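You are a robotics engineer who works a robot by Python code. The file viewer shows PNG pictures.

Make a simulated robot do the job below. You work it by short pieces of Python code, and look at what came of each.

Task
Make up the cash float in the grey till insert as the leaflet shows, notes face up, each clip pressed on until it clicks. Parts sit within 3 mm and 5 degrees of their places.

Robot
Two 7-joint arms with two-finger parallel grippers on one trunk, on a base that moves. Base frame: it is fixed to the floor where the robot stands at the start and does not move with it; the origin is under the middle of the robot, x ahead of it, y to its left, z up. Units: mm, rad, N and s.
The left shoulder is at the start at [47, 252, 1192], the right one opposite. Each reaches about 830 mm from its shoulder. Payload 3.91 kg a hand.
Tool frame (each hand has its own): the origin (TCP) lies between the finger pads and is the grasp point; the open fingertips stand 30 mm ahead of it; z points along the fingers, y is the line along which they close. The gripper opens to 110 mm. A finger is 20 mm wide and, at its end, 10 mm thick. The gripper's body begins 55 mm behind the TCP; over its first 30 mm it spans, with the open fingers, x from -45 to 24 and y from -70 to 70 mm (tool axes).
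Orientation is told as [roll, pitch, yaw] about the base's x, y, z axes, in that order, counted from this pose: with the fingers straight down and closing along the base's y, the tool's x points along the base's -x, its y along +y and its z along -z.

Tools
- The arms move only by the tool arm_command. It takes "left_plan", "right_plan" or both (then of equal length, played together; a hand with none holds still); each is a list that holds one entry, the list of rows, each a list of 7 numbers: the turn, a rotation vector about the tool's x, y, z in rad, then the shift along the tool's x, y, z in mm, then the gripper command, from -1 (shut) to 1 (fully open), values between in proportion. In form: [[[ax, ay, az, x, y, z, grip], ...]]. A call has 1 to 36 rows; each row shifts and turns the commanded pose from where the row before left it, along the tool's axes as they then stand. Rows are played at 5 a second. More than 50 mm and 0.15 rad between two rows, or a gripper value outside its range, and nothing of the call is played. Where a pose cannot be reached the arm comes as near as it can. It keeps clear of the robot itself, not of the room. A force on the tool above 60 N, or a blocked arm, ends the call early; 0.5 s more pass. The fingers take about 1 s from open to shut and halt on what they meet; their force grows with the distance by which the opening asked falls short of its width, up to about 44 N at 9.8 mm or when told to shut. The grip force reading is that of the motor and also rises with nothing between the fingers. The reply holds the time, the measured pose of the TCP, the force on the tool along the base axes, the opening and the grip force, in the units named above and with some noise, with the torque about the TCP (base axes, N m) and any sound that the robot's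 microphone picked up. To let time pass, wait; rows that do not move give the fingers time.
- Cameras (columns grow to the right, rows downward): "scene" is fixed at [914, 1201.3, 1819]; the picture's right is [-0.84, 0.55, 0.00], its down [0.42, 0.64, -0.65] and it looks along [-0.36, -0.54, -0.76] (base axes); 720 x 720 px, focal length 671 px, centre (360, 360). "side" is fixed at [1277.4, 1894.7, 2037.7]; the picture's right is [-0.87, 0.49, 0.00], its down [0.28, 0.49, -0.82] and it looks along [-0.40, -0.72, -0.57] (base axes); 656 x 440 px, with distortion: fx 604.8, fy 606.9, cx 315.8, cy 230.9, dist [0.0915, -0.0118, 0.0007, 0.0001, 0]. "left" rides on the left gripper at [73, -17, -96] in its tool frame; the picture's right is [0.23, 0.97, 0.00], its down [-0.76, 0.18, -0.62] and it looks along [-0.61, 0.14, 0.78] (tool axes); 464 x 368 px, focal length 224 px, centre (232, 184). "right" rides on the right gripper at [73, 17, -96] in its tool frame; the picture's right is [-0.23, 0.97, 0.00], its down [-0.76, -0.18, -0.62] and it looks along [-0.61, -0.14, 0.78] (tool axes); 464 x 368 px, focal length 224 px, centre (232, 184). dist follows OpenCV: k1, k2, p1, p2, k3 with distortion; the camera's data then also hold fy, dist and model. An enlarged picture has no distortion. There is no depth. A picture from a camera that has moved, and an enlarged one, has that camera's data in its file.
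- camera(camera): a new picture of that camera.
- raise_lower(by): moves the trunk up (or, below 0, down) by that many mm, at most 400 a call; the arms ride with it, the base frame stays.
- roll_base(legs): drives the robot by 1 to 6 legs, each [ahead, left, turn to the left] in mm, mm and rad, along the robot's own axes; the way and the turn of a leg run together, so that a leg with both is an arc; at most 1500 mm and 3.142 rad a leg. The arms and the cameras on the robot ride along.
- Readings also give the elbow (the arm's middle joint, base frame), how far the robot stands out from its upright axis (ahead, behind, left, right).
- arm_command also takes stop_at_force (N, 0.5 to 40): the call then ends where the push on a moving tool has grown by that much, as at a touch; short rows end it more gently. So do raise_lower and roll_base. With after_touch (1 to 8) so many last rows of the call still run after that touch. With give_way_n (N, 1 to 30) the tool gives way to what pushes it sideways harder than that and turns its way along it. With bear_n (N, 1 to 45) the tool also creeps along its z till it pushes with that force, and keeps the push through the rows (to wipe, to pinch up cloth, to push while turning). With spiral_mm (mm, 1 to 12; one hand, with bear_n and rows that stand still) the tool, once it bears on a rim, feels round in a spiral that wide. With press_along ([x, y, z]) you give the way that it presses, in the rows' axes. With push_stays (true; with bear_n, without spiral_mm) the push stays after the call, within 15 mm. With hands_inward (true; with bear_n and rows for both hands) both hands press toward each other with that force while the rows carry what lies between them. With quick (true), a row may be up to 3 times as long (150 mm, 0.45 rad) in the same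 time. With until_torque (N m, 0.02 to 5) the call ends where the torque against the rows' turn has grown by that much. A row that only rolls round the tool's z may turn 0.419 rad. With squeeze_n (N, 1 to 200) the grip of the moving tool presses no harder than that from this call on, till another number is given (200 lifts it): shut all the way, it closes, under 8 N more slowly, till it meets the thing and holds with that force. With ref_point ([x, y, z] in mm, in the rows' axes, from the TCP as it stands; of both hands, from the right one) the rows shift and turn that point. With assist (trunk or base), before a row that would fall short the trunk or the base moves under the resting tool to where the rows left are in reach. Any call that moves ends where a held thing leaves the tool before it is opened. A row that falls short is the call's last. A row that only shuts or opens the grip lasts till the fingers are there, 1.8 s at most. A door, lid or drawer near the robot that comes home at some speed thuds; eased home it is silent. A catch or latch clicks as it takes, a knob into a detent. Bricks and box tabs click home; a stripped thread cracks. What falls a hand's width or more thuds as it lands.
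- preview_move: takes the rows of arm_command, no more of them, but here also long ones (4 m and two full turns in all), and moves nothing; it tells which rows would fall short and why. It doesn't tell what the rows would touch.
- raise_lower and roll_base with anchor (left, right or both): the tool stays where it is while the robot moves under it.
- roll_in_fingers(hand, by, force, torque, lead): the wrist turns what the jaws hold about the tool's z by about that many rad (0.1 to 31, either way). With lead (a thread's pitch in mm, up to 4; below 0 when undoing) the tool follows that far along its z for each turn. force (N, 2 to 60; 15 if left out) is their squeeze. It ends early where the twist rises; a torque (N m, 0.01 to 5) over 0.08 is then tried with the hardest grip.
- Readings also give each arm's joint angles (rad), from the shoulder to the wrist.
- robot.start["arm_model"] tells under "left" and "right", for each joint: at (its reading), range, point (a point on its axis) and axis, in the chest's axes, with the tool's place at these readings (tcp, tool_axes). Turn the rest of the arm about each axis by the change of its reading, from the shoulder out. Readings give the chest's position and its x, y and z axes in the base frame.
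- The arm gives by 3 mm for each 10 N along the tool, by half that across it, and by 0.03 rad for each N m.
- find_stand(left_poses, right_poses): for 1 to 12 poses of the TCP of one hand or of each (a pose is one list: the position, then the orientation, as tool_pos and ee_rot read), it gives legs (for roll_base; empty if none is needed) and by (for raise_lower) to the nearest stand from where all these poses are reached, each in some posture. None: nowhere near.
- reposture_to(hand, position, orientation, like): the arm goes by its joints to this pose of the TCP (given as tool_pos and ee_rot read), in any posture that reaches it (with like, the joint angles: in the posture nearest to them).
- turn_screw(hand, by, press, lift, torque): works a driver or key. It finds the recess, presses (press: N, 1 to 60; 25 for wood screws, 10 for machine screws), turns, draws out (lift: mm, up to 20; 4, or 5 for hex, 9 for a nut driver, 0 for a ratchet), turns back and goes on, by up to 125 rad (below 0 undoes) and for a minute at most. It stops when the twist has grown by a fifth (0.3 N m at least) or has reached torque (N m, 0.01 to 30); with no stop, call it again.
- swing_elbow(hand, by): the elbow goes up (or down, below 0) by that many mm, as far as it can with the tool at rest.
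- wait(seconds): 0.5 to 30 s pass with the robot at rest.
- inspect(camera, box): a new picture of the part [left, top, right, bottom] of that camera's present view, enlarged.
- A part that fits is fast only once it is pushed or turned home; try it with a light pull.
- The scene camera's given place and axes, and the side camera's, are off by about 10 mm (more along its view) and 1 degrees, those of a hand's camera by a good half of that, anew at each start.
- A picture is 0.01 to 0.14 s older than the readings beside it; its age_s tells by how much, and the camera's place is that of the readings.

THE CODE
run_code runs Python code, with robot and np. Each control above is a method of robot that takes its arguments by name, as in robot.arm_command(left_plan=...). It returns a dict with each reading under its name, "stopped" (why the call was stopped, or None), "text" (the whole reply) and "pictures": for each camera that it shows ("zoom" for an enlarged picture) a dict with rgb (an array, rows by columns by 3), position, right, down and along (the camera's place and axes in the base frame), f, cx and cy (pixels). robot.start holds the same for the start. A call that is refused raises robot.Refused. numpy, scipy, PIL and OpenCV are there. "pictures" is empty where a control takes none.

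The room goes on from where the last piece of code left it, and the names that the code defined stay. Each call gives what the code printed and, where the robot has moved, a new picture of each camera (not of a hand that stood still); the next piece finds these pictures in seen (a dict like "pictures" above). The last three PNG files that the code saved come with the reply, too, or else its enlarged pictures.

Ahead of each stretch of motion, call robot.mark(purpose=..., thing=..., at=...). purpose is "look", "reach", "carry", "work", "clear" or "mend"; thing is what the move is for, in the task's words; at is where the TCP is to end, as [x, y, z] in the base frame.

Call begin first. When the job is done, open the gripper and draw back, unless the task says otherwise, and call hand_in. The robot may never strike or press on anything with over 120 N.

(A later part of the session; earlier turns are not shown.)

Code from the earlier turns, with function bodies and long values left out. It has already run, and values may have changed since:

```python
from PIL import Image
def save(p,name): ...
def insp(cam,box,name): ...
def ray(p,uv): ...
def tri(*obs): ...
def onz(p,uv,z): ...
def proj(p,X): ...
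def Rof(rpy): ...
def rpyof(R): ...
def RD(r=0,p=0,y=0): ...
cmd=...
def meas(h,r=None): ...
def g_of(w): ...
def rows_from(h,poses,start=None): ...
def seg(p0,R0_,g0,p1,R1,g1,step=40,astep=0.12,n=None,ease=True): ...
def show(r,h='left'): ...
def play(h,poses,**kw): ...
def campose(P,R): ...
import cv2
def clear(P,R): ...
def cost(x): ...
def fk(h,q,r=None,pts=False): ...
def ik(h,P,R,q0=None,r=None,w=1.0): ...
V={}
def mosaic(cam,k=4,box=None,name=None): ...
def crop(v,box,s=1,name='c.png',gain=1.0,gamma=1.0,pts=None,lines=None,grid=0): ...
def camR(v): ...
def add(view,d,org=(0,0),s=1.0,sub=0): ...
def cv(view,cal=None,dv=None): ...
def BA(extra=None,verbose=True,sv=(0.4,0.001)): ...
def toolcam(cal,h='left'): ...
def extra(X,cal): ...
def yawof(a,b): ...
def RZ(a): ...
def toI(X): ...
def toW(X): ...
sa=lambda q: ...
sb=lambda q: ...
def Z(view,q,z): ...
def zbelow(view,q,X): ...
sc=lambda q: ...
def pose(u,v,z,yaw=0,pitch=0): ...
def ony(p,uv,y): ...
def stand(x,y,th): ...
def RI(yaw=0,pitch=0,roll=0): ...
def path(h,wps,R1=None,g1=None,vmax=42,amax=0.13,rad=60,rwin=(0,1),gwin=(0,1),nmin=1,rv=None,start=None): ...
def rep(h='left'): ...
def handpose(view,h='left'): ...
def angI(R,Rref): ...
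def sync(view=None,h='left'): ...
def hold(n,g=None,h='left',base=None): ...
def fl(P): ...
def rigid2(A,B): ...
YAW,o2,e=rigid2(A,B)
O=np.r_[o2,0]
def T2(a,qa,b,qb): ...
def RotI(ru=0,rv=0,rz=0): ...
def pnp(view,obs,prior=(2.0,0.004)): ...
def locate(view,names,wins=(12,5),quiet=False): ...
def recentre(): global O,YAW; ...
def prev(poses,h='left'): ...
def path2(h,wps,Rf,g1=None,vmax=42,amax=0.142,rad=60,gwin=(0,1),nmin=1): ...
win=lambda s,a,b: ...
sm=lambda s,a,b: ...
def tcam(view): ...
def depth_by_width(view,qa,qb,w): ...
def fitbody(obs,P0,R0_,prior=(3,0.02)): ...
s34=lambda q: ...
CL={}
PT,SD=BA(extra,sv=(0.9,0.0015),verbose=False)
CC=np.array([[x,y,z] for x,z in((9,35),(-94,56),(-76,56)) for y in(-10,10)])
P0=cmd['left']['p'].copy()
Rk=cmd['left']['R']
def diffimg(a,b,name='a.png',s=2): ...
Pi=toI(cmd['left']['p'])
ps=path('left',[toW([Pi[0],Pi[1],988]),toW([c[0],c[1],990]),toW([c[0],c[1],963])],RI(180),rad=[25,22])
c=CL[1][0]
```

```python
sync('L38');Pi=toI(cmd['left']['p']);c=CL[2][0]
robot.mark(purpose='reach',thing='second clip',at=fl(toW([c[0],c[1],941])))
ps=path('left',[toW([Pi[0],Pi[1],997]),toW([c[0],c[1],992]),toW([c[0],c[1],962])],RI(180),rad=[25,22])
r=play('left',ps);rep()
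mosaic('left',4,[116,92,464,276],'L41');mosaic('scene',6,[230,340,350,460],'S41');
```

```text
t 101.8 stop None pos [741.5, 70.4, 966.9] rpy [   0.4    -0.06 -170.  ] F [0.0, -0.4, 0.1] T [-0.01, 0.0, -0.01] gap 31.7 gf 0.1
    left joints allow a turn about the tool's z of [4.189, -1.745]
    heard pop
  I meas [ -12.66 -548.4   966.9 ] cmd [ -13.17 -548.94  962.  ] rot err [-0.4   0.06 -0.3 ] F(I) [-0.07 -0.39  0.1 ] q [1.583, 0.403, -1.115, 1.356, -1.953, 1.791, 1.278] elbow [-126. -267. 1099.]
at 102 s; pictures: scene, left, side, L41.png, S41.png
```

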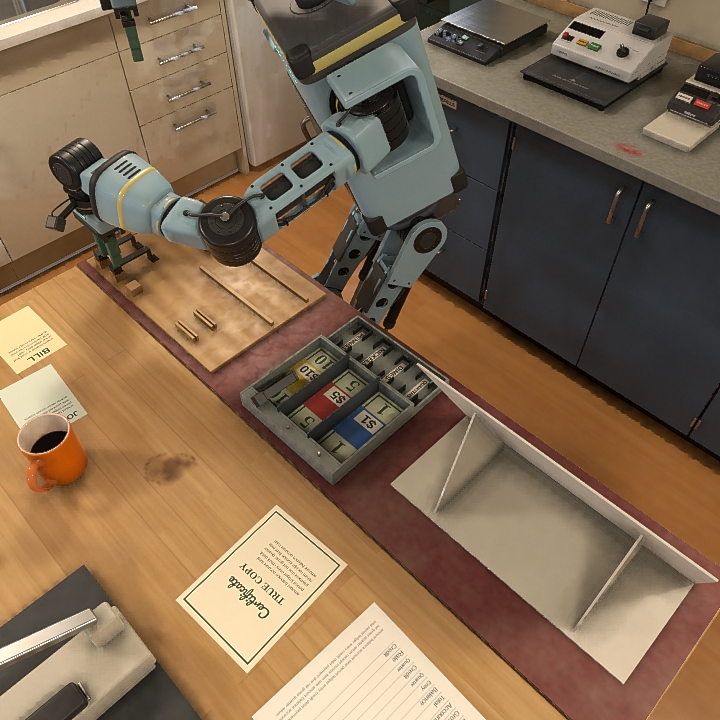

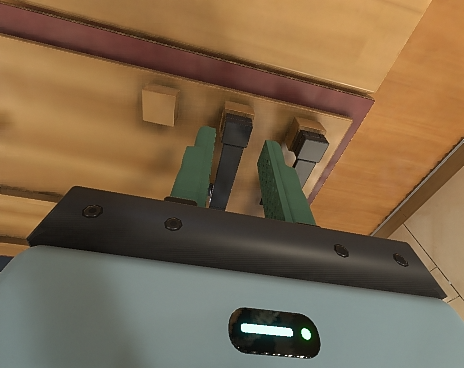

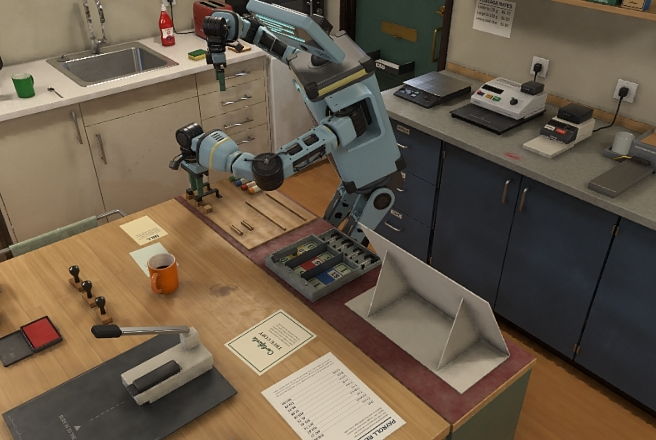

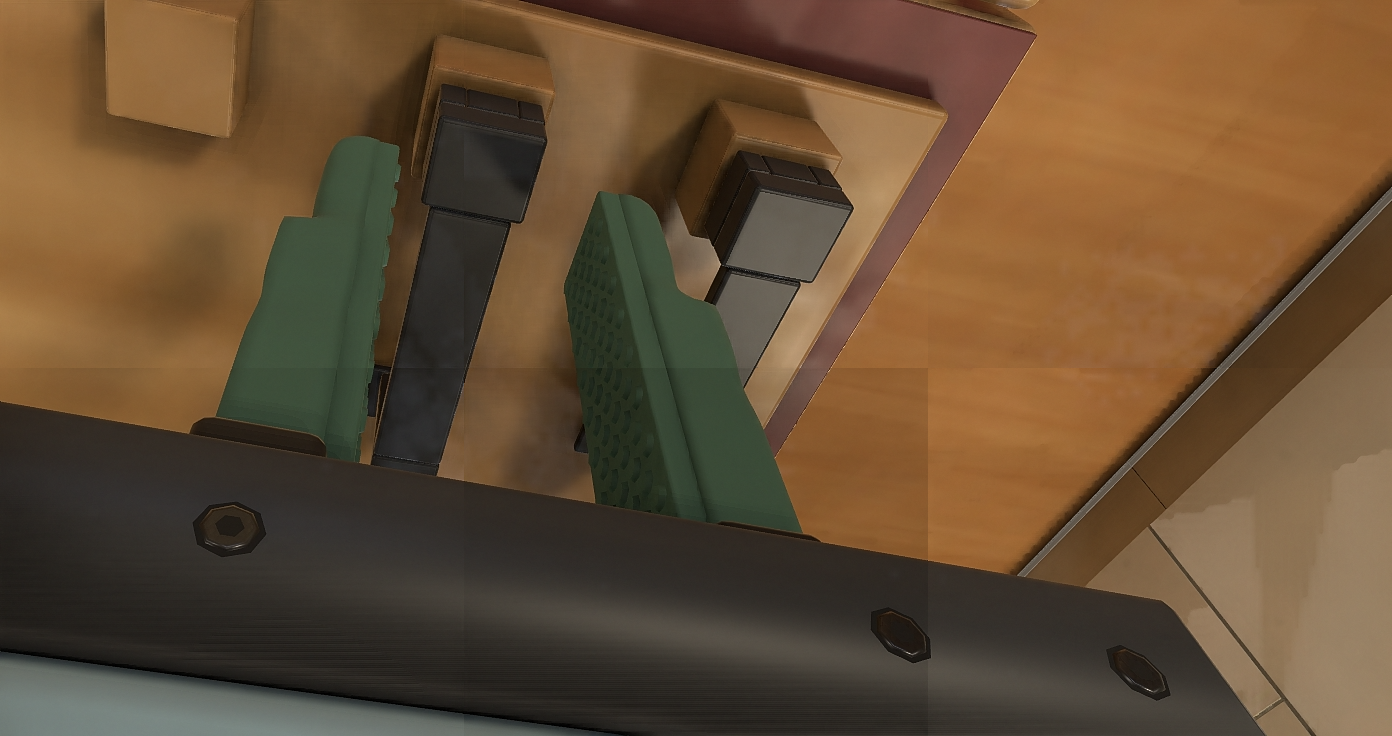

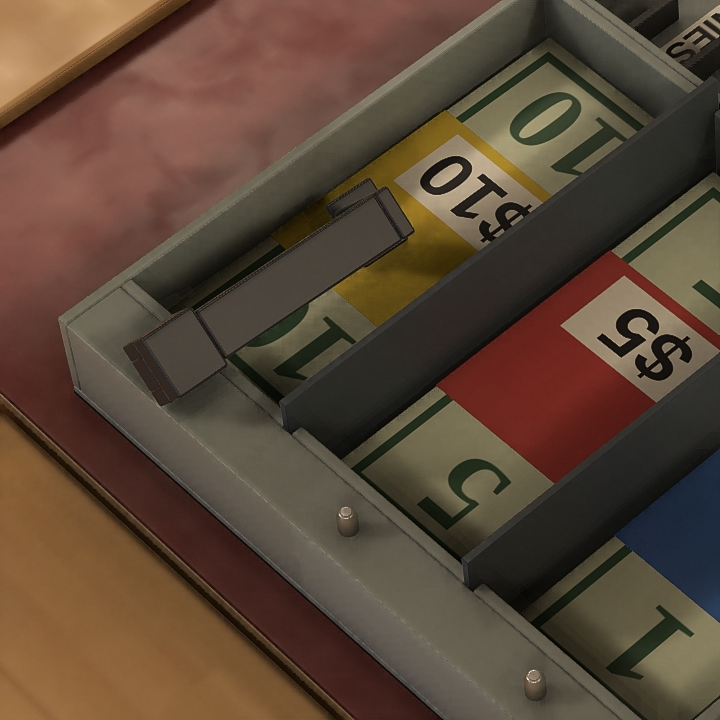

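```python
print(r['text'][:1200])
mosaic('scene',6,[225,300,465,540],'S42')
mosaic('side',4,[250,210,414,320],'D42')
a=V['S42'];b=V['S0'];ox=int(round(b['cx']-a['cx']));oy=int(round(b['cy']-a['cy']))
V['tmp']=dict(rgb=b['rgb'][oy:oy+1440,ox:ox+1440]);diffimg('tmp','S42','a.png',1)
```

```text
t: 101.8
left_tool_pos: [741.5, 70.4, 966.9]
left_ee_rot: [0.007, -0.001, -2.967]
left_force: [0.0, -0.4, 0.1]
left_torque: [-0.01, 0.0, -0.01]
left_finger_gap: 31.7
left_gripper_force: 0.1
left_joint angles: [1.583, 0.403, -1.115, 1.356, -1.953, 1.791, 1.278]
left_elbow: [579.8, 327.0, 1098.9]
right_tool_pos: [492.6, -267.0, 1199.5]
right_ee_rot: [0.0, 0.0, -0.265]
right_force: [1.0, -0.1, 0.3]
right_torque: [0.04, 0.02, -0.03]
right_finger_gap: 109.8
right_gripper_force: 0.1
right_joint angles: [2.382, 0.871, -1.538, 1.897, -1.161, 1.829, -2.058]
right_elbow: [271.4, -464.1, 1298.4]
left joints allow a turn about the tool's z of: [4.189, -1.745]
trunk travel left (down, up): [-450.0, 64.0]
robot x, y, heading: [148.3, 76.0, -0.259]
stands out: [657.0, 280.0, 438.0, 554.0]
chest position: [175.9, 66.8, 1201.2]
chest axes: [[0.9045, -0.2458, -0.3485], [0.2622, 0.965, -0.0001], [0.3363, -0.0913, 0.9373]]
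heard: pop
at 102 s; pictures: S42.png, D42.png, a.png
```

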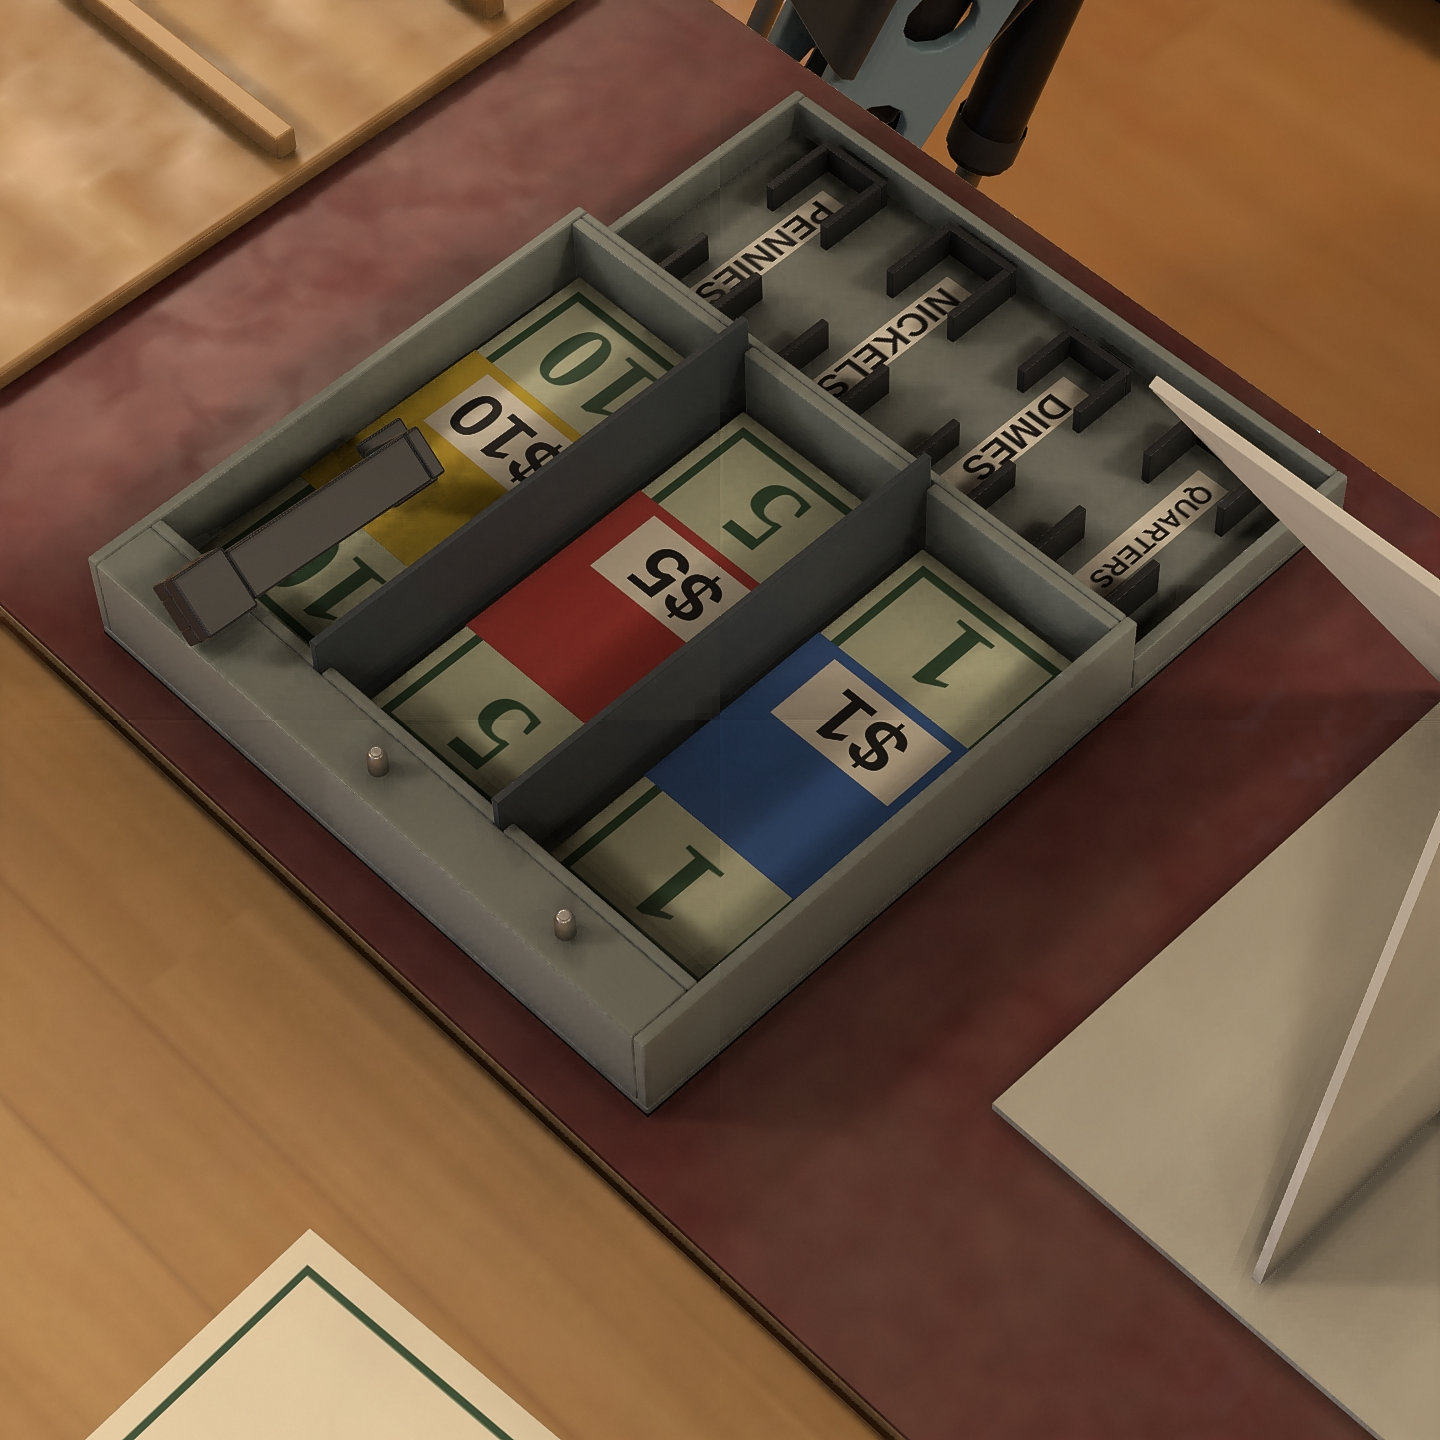

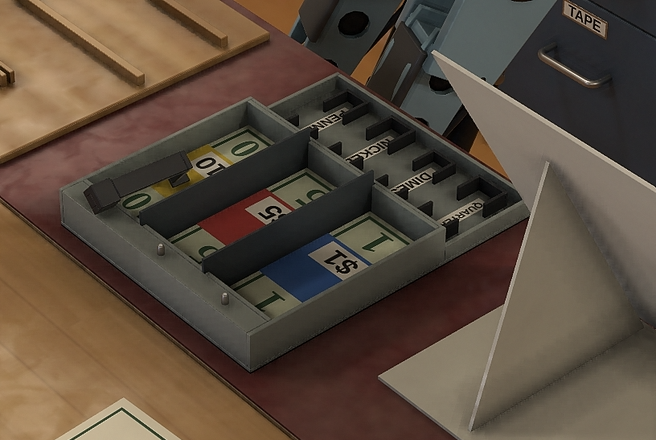

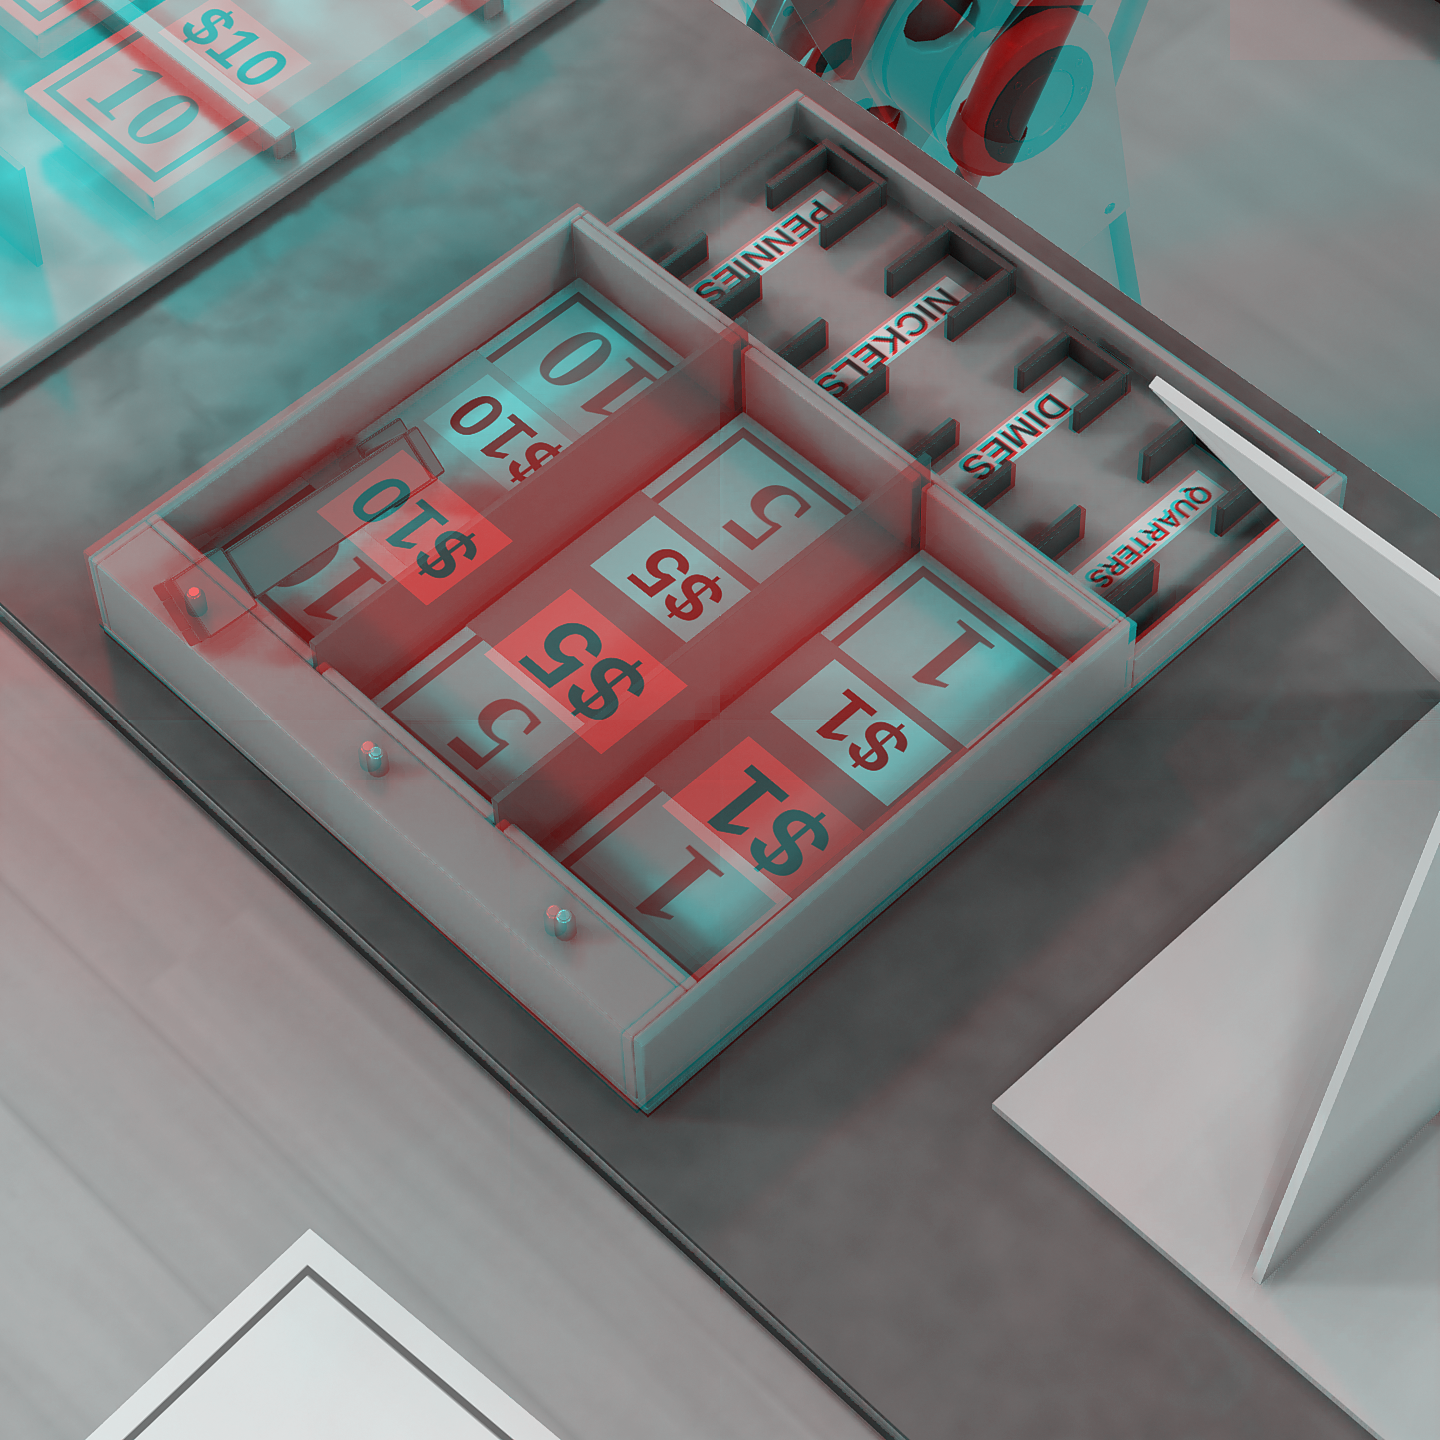

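```python
# shift of the insert, from patch matching between the first and the present scene mosaics
def match(va,qa,vb,h=16,s=14):
    A=V[va];B=V[vb];off=np.array([B['cx']-A['cx'],B['cy']-A['cy']])
    ga=cv2.cvtColor(A['rgb'],cv2.COLOR_RGB2GRAY).astype(np.float32);gb=cv2.cvtColor(B['rgb'],cv2.COLOR_RGB2GRAY).astype(np.float32)
    qa=np.array(qa,float);T=cv2.getRectSubPix(ga,(2*h+1,2*h+1),tuple(qa-.5));W=cv2.getRectSubPix(gb,(2*(h+s)+1,2*(h+s)+1),tuple(qa+off-.5))
    k=4;C=cv2.matchTemplate(cv2.resize(W,None,fx=k,fy=k,interpolation=cv2.INTER_CUBIC),cv2.resize(T,None,fx=k,fy=k,interpolation=cv2.INTER_CUBIC),cv2.TM_CCOEFF_NORMED)
    _,m,_,l=cv2.minMaxLoc(C);return qa+off+np.array(l)/k-s,m
FE={'pin5':(sa((382,832)),918),'pin1':(sa((604,1029)),918),'nnr':(sa((632,186)),913.6),'nnl':(sa((1284,680)),913.6),'nfl':(sa((698,1176)),913.6),'pen':(sa((890,200)),882.3),'nick':(sa((1020,325)),882.3),'dim':(sa((1160,450)),882.3),'qu':(sa((1320,570)),882.3),'nfr':(sa((50,597)),913.6)}
def insert_shift(view,skip=()):
    A=[];B=[]
    for n,(q,z) in FE.items():
        if n in skip: continue
        try: q2,m=match('S0',q,view)
        except Exception as e: continue
        a=onz(cv('S0'),q,z);b=onz(cv(view),q2,z);print(n,round(m,2),(RZ(YAW0).T@(b-a))[:2],end='; ')
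        if m>0.75: A.append(a[:2]);B.append(b[:2])
    th,t,e=rigid2(np.array(A),np.array(B));print('\nturn',th,'fit',e);return th,t
YAW0,O0=YAW,O.copy();PT0={n:v.copy() for n,v in PT.items()};CLW={k:(toW(c),y+YAW) for k,(c,y) in CL.items()}
INS=[n for n in PT if n[0] in 'ink' or n[:3]=='pin' or n in('cnl','cnr')]
def set_insert(th,t):
    global YAW,O
    for n in INS: PT[n]=RZ(th)@PT0[n]+np.r_[t,0]
    YAW=YAW0+th;O=RZ(th)@O0+np.r_[t,0];print('frame',YAW,O,'moved',RZ(YAW0).T@(O-O0))
set_insert(*insert_shift('S42'))
o={'h2fl':(440,119),'h2fr':(547,140),'h2nr':(523,223),'h2nl':(422,203),'h1fl':(760,188),'h1fr':(854,207),'h1nr':(814,283),'h1nl':(722,264)}
print(pnp('L41',[(PT[n],np.array(q)+.5) for n,q in o.items()],prior=(1.5,0.0015)))
p,R=handpose('L41');print('hand',toI(p),angI(R,RZ(YAW0)@RD(0,0,180)),'hub in tool',R.T@(CLW[2][0]-p))
print('seam',depth_by_width('L41',(466.5,90.5),(517.5,101),10.0),depth_by_width('L41',(466.5,90.5),(766,156),60.0))
print('L35 seam',depth_by_width('L35',(461.5,481),(767.5,550),60.0))
```

```text
pin5 0.94 [-0.29  3.01]; pin1 0.98 [-0.92  2.91]; nnr 0.96 [0.56 1.52]; nnl 0.99 [-1.26  1.51]; nfl 0.95 [-1.19  3.  ]; pen 0.98 [0.35 1.03]; nick 0.99 [-0.09  1.11]; dim 1.0 [-0.57  1.13]; qu 0.99 [-0.97  1.11]; nfr 0.89 [0.73 2.99]; 
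turn 0.46027944552010375 fit 0.14010155520276157
frame 10.768352763282357 [655.   615.08   0.  ] moved [-0.3   2.96  0.  ]
[1.77 1.88 0.54 0.25 0.38 0.65 0.41 0.57]
hand [ -17.52 -551.75  966.38] [-0.33  0.04 -0.21] hub in tool [ 0.25 -0.25 47.2 ]
seam (np.float64(63.1), array([ 8.48, -5.39, 63.1 ]), array([ 8.76,  4.61, 63.1 ])) (np.float64(59.900000000000006), array([ 9.69, -5.67, 59.9 ]), array([10.6 , 54.33, 59.9 ]))
L35 seam (np.float64(53.1), array([ 7.97, -6.17, 53.1 ]), array([ 8.27, 53.83, 53.1 ]))
at 102 s; pictures: none, as the robot has not moved
```

```python
sync('L41');P0,Rk=cmd['left']['p'],cmd['left']['R']
G=P0+Rk@np.array([0.3,-0.6,26.4])
ps=path('left',[G],RZ(CLW[2][1])@RD(0,0,180),vmax=12,rwin=(0,.5))
r=play('left',ps+hold(1,base=ps[-1]))
r=play('left',hold(1,-1));rep()
assert 16<r['left_finger_gap']<22
robot.mark(purpose='carry',thing='second clip',at=fl(toW([0,75,948])))
ps=path('left',[G+[0,0,55]],vmax=25)
r=play('left',ps);rep()
ps=path('left',[toW([-5,-400,1030]),toW([0,75,1030]),toW([0,75,995])],RI(180),rad=[60,30],vmax=42)
prev(ps);print([(int(toI(P)[1]),round(min((P+R@q)[2] for q in CC))) for P,R,g in ps])
```

```text
t 102.9 stop None pos [742.0, 70.6, 939.4] rpy [  -0.11   -0.4  -169.37] F [-0.7, 0.0, -0.4] T [-0.03, 0.02, -0.01] gap 31.7 gf 0.1
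    left joints allow a turn about the tool's z of [4.189, -1.92]
t 103.6 stop None pos [741.9, 70.5, 939.1] rpy [  -0.23   -0.17 -169.37] F [0.3, 0.2, -0.2] T [0.02, 0.01, -0.02] gap 19.0 gf 43.8
    left joints allow a turn about the tool's z of [4.189, -1.92]
  I meas [ -16.38 -551.22  939.1 ] cmd [ -17.23 -551.3   939.98] rot err [0.23 0.17 0.09] F(I) [ 0.33  0.14 -0.2 ] q [1.546, 0.398, -1.134, 1.335, -1.979, 1.751, 1.274] elbow [-129. -268. 1089.]
t 104.9 stop None pos [740.9, 71.1, 994.3] rpy [  -0.23   -0.17 -169.37] F [-0.7, -0.3, -0.1] T [0.01, -0.01, 0.03] gap 19.0 gf 44.1
    left joints allow a turn about the tool's z of [4.363, -1.745]
  I meas [ -17.25 -550.45  994.3 ] cmd [ -17.23 -551.3   994.98] rot err [0.23 0.17 0.09] F(I) [-0.74 -0.16 -0.1 ] q [1.672, 0.419, -1.168, 1.363, -1.868, 1.806, 1.312] elbow [-121. -270. 1121.]
18 every row is in reach
[(-538, 942), (-511, 948), (-471, 957), (-431, 966), (-391, 971), (-350, 974), (-309, 974), (-268, 974), (-228, 974), (-187, 974), (-146, 974), (-105, 974), (-64, 974), (-23, 974), (17, 974), (57, 972), (74, 953), (75, 939)]
at 105 s; pictures: scene, left, side
```

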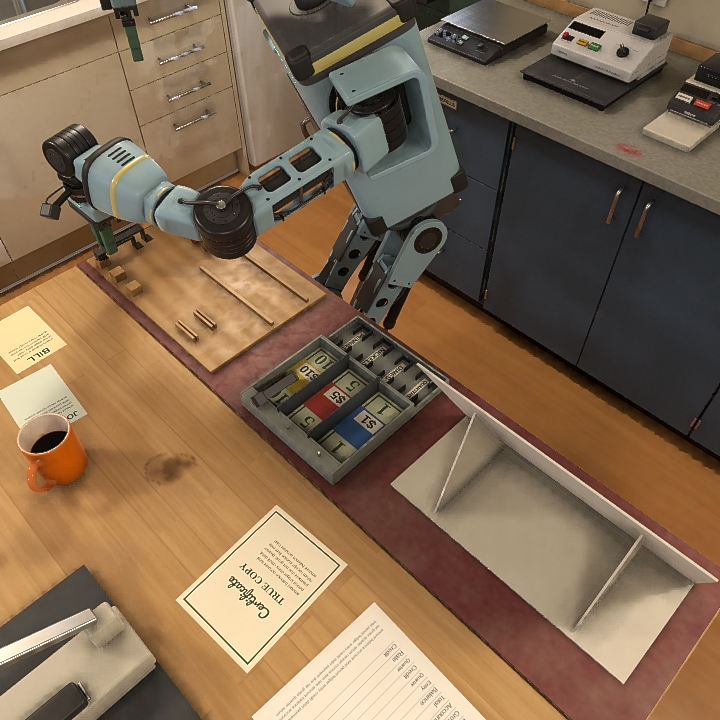

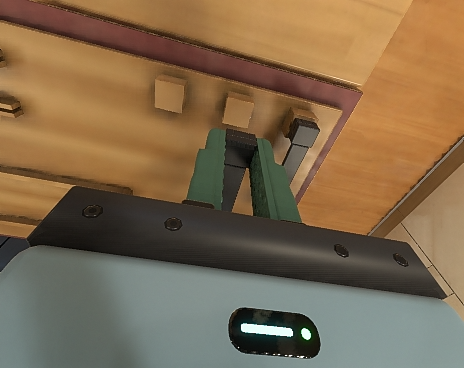

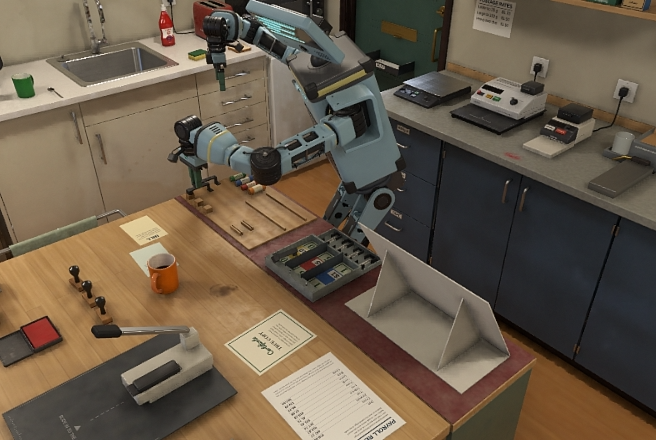

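```python
ps=path('left',[toW([-5,-400,1030]),toW([0,75,1025]),toW([0,75,975])],RI(180),rad=[60,30],vmax=42)
r=play('left',ps);rep()
mosaic('left',4,[116,0,464,276],'L43');mosaic('scene',6,[260,380,380,500],'S43');
```

```text
t 108.9 stop None pos [641.7, 687.6, 977.3] rpy [  -0.23   -0.17 -169.37] F [-0.3, 0.0, -0.9] T [0.01, -0.01, 0.02] gap 19.0 gf 43.9
    left joints allow a turn about the tool's z of [2.967, -2.793]
  I meas [  0.48  73.73 977.3 ] cmd [  0.  75. 975.] rot err [ 0.23  0.17 -0.14] F(I) [-0.29  0.06 -0.9 ] q [1.445, 1.695, -1.234, 1.328, -1.482, 1.442, 0.089] elbow [-304.   70. 1204.]
at 109 s; pictures: scene, left, side, L43.png, S43.png
```

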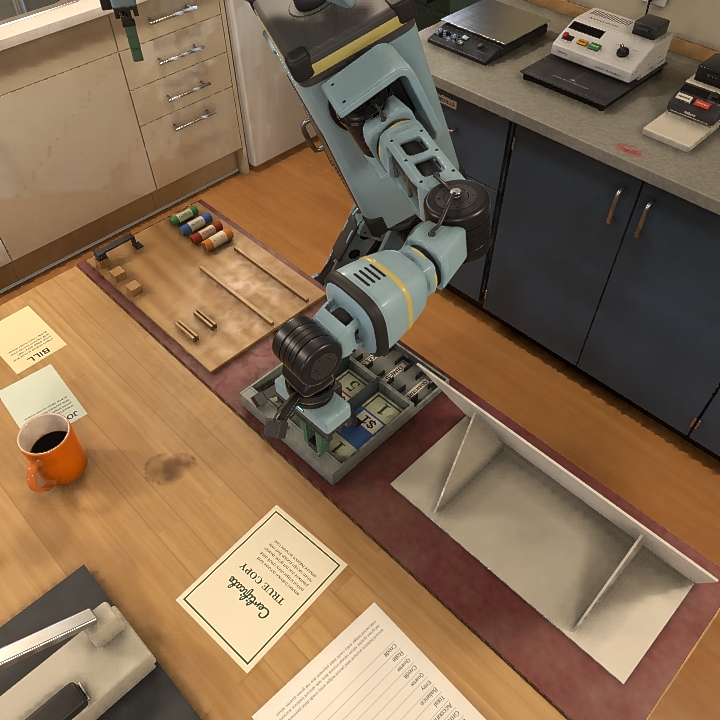

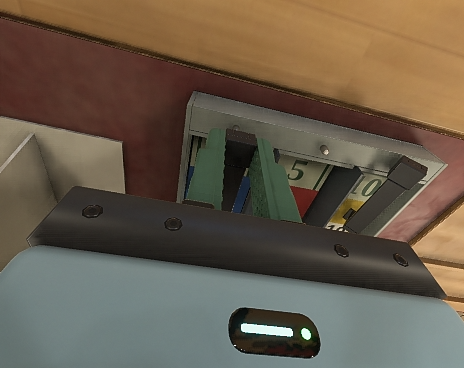

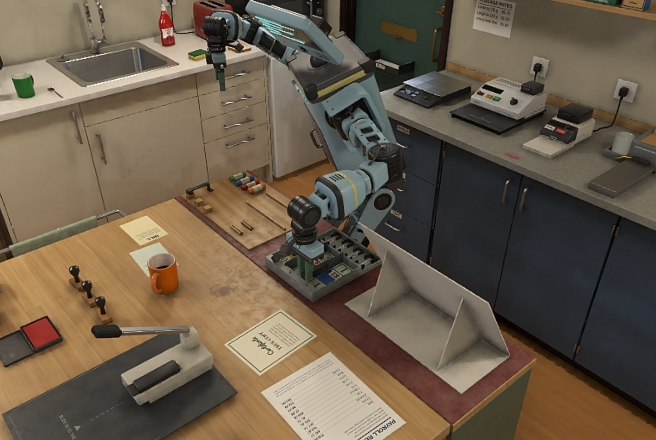

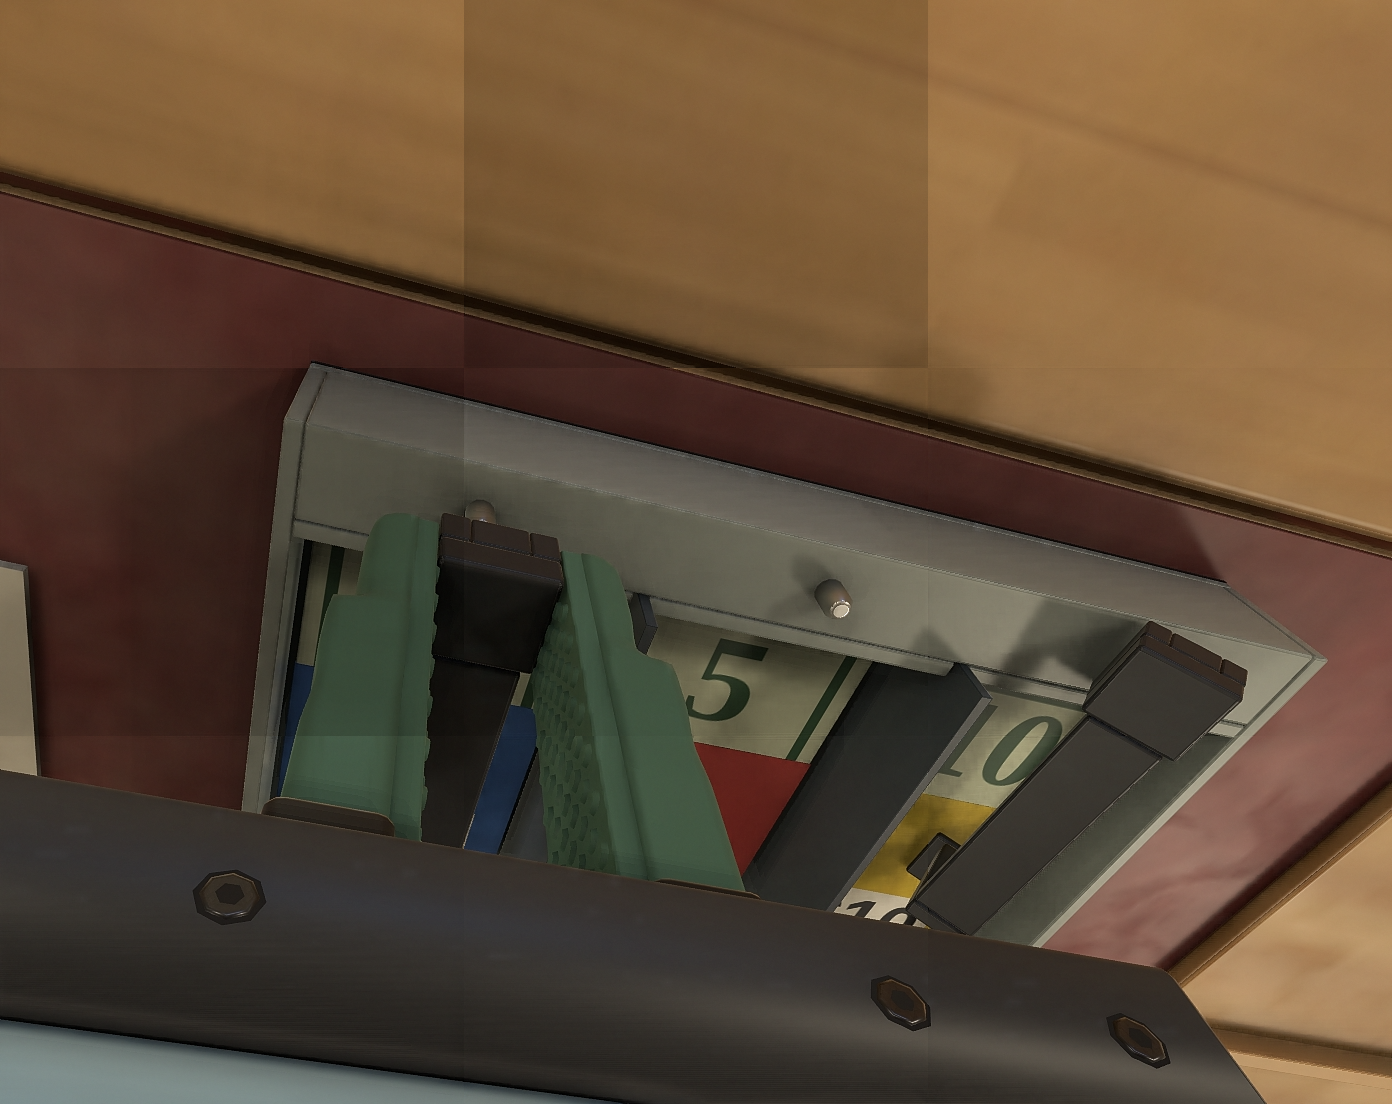

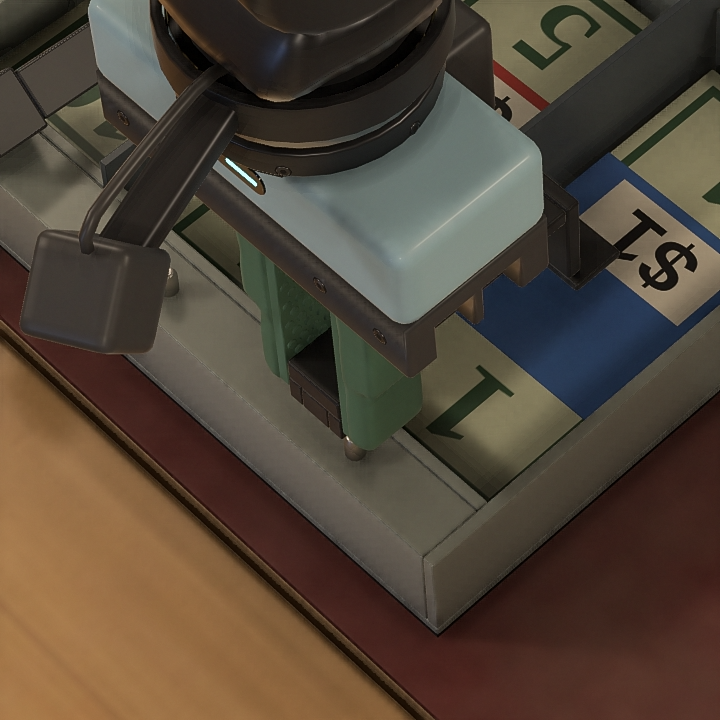

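```python
import inspect as _ins
print(list(V.keys()))
print({k:np.round(toI(v),1) for k,v in PT.items()})
print(cmd['left'])
```

```text
['S0', 'R0', 'L0', 'L1', 'leaf', 'L1b', 'R2', 'L3', 'L4', 'L5', 'S5', 'L6', 'S6', 'L7', 'L8', 'L9', 'S9', 'L10', 'S10', 'L11', 'S11', 'L12', 'L13', 'L14', 'L15', 'S15', 'L16', 'S16', 'L17', 'S17', 'L18', 'S18', 'L19', 'L20', 'L21', 'L22', 'S22', 'L23', 'L24', 'L25', 'L26', 'L27', 'S27', 'L28', 'S28', 'L29', 'S29', 'S30', 'L31', 'L32', 'S32', 'L33', 'L34', 'S34', 'L35', 'L36', 'L37', 'S37', 'L38', 'S38', 'L39', 'S39', 'S40', 'L41', 'S41', 'S42', 'D42', 'tmp', 'L43', 'S43']
{'i10nr': array([-94.9, -99.9, 882.3]), 'i10nl': array([-94.9, -50.2, 882.2]), 'i10fl': array([-61. , -50.1, 882.2]), 'i10fr': array([ -61.1, -100. ,  882.2]), 'i5nr': array([-95. , -25. , 882.1]), 'i5nl': array([-94.9,  25. , 882.2]), 'i5fl': array([-61. ,  25. , 882.2]), 'i5fr': array([-61.1, -25. , 882.2]), 'i1nr': array([-95. ,  50.1, 882.2]), 'i1fr': array([-61.1,  50.1, 882.2]), 'pin10': array([ -0.1, -75. , 921.7]), 'pin5': array([ -0.2,   0. , 921.7]), 'pin1': array([ -0.3,  75. , 921.6]), 'cnl': array([-277.4,  114.6,  895.9]), 'nnr': array([-182.4, -114.5,  913.5]), 'nnl': array([-182.3,  115.1,  913.5]), 'nfl': array([  9. , 115. , 913.6]), 'nfr': array([   9.6, -114.6,  913.6]), 'stand': array([-56.4, 178.9, 880.6]), 'l10nr': array([-170. , -272.6,  907.4]), 'l10nl': array([-169.4, -226.8,  907.4]), 'l10fl': array([-143.5, -227.1,  907.4]), 'l10fr': array([-144.2, -272.8,  907.4]), 'l1nr': array([-224.9, -355.1,  907.3]), 'l1nl': array([-224.6, -309.2,  907.3]), 'l1fl': array([-198.6, -309.5,  907.3]), 'l1fr': array([-199. , -355.3,  907.4]), 'l5nr': array([-225.9, -432.4,  907.3]), 'l5nl': array([-225. , -386.1,  907.4]), 'l5fl': array([-199.3, -386.3,  907.4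]), 'l5fr': array([-199.7, -432.3,  907.4]), 'b10nr': array([-252.4, -281.3,  906.5]), 'b10nl': array([-251.9, -215.5,  906.8]), 'b10fl': array([ -97. , -217.6,  907.2]), 'b10fr': array([ -97.7, -283. ,  906.6]), 'b1nr': array([-271.8, -364.7,  906.3]), 'b1nl': array([-271.4, -299. ,  906.8]), 'b1fl': array([-116.4, -300.3,  906.5]), 'b1fr': array([-116.7, -365.8,  906.7]), 'b5nr': array([-272.5, -441. ,  906.6]), 'b5nl': array([-271.7, -375.8,  906.1]), 'b5fl': array([-116.9, -377. ,  906.8]), 'b5fr': array([-117.3, -442.5,  906.9]), 'tnl': array([-282.1, -209.3,  884.8]), 'tnr': array([-285.7, -647.9,  884.9]), 'd1r': array([ -65.9, -404.6,  929.6]), 'd1l': array([ -65. , -237. ,  929.3]), 'd2r': array([ -22.6, -404.9,  929.6]), 'd2l': array([ -21.9, -237. ,  929.4]), 'i1nl': array([-95. , 100. , 882.2]), 'i1fl': array([-61.1, 100. , 882.2]), 'c3fr': array([  -7. , -500. ,  920.4]), 'c3fl': array([  -7.2, -481.6,  920.1]), 'kpnr': array([-260.6,  -86.7,  882.2]), 'knnr': array([-261.6,  -32.8,  882.2]), 'h1fl': array([  -9.1, -602.5,  919.2]), 'h1fr': array([  -8.8, -621.2,  919.2]), 'h1nr': array([ -26.1, -621.9,  919.2]), 'h1nl': array([ -26.1, -602.3,  919.1]), 'h2fl': array([  -8.8, -542.3,  919.2]), 'h2fr': array([  -8.5, -561.1,  919.3]), 'h2nr': array([ -25.9, -561.7,  919.1]), 'h2nl': array([ -25.9, -542.1,  919.2]), 'h3fl': array([  -8.1, -481.5,  919.3]), 'h3fr': array([  -8.1, -501.3,  919.2]), 'h3nr': array([ -25.4, -501.1,  919.2]), 'h3nl': array([ -25.2, -481.6,  919.2]), 'kpnl': array([-260.4,  -74.9,  882.3]), 'knnl': array([-261.5,  -21. ,  882.3]), 'kdnl': array([-256.9,   32.3,  882.3]), 'kqnl': array([-257.7,   86.8,  882.3]), 'kpfl': array([-196.7,  -74.8,  882.3]), 'kpfr': array([-196.7,  -86.8,  882.3]), 'knfl': array([-195.5,  -20.2,  882.3]), 'knfr':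 array([-195.8,  -32.9,  882.3]), 'kdfl': array([-201.3,   33.8,  882.3])}
{'p': array([640.99, 688.75, 975.  ]), 'R': array([[ 0.98,  0.19, -0.  ],
       [ 0.19, -0.98,  0.  ],
       [ 0.  ,  0.  , -1.  ]]), 'g': np.float64(-1.0)}
at 109 s; pictures: none, as the robot has not moved
```

```python
from PIL import Image
Image.fromarray(V['L43']['rgb']).save('a.png');Image.fromarray(V['S43']['rgb']).save('b.png')
print(V['L43']['rgb'].shape,V['S43']['rgb'].shape, V['L43'].get('dv'))
```

```text
(1104, 1392, 3) (720, 720, 3) None
at 109 s; pictures: a.png, b.png
```

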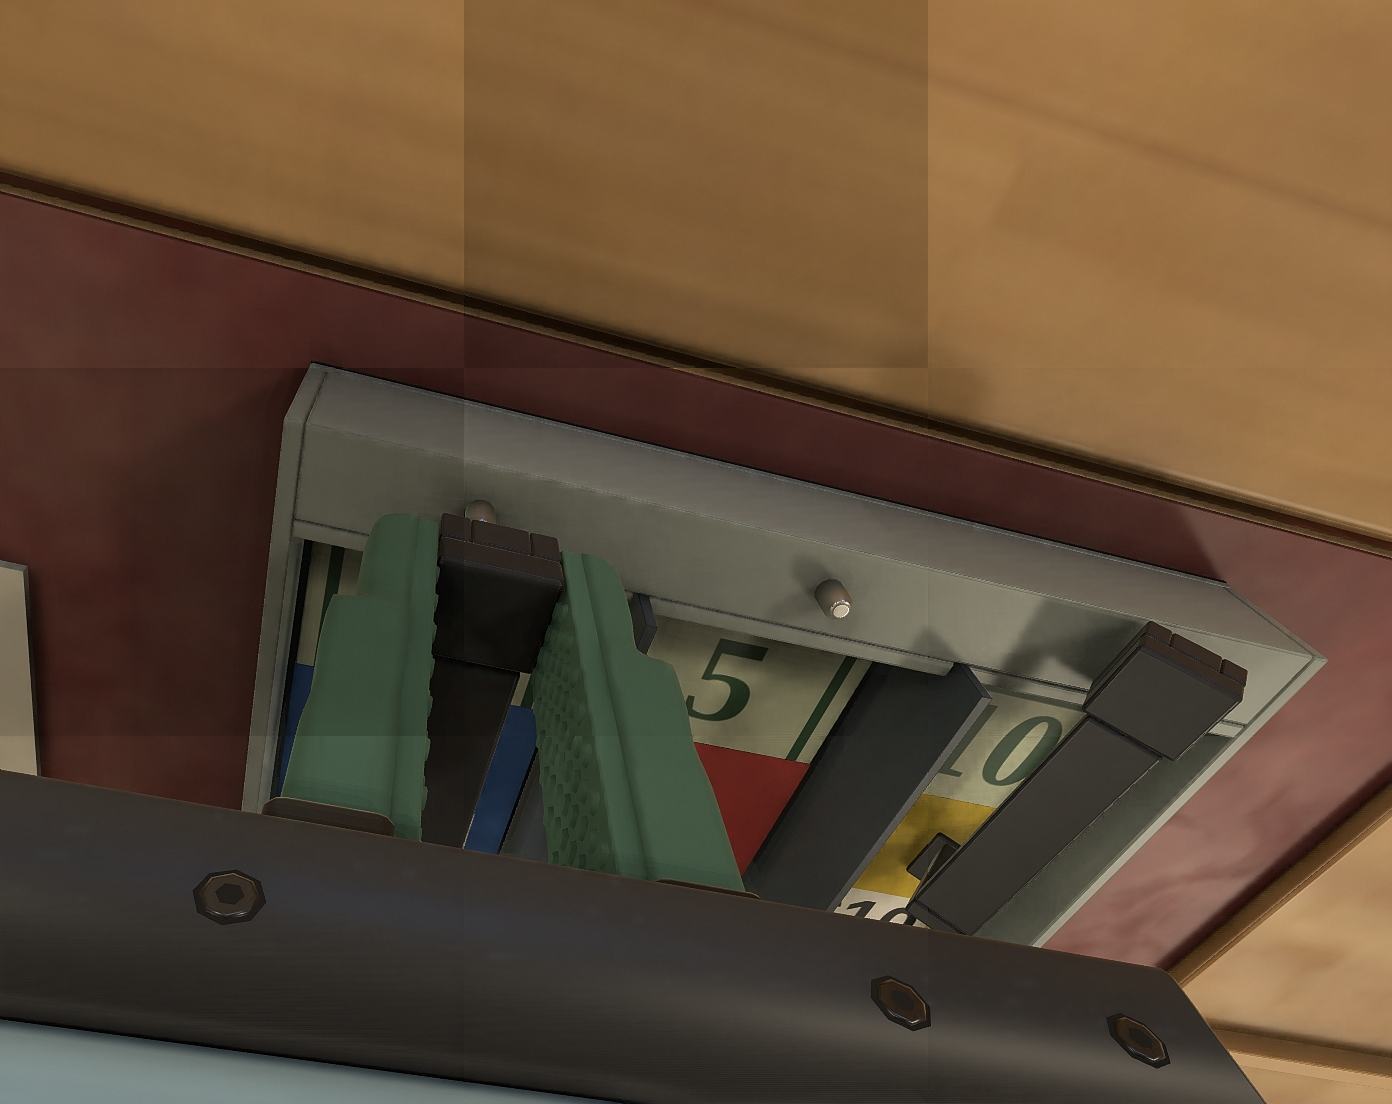

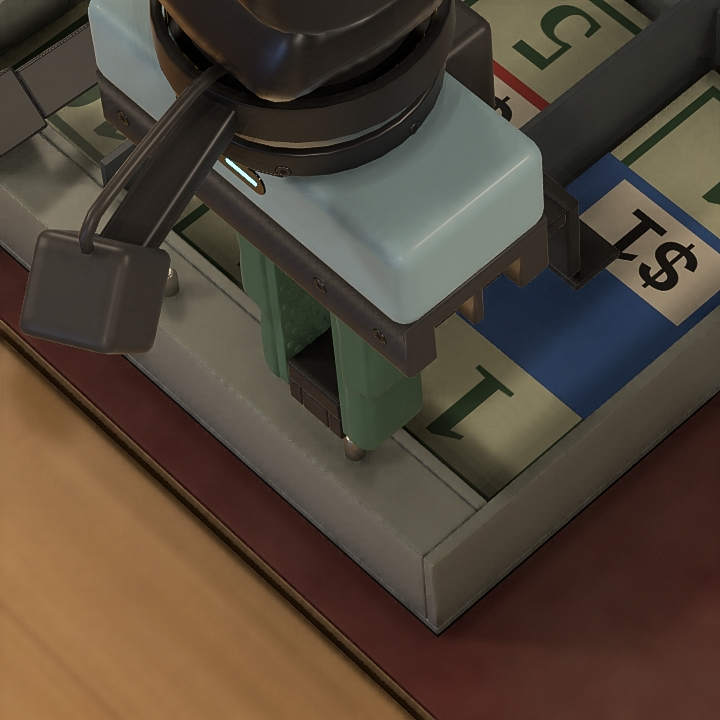

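```python
obs=[(PT['pin5'],(840.5,608.5)),(PT['nfl'],(285.5,416.5)),(PT['nfr'],(1327.5,659.5))]
print(pnp('L43',obs),V['L43']['dv'])
p,R=handpose('L43');print(toI(p),angI(R,RI(180)))
print(proj(cv('L43'),PT['pin1']),proj(cv('L43'),toW([-0.3,75,913.6])))
crop('L43',[400,460,620,700],4,'a.png',gamma=0.6,grid=20,pts=[proj(cv('L43'),PT['pin1'])])
crop('L43',[760,540,900,660],6,'b.png',gamma=0.8,grid=20,pts=[proj(cv('L43'),PT['pin5'])])
crop('S43',[260,330,400,480],6,'c.png',gamma=0.6,grid=20,pts=[proj(cv('S43'),PT['pin1'])])
```

```text
[0.5  0.31 0.14] [-0.02  0.95 -0.35 -0.    0.   -0.  ]
[  1.2   74.56 977.69] [ 0.34  0.18 -0.05]
[481.8  527.77] [481.62 509.9 ]
at 109 s; pictures: a.png, b.png, c.png
```

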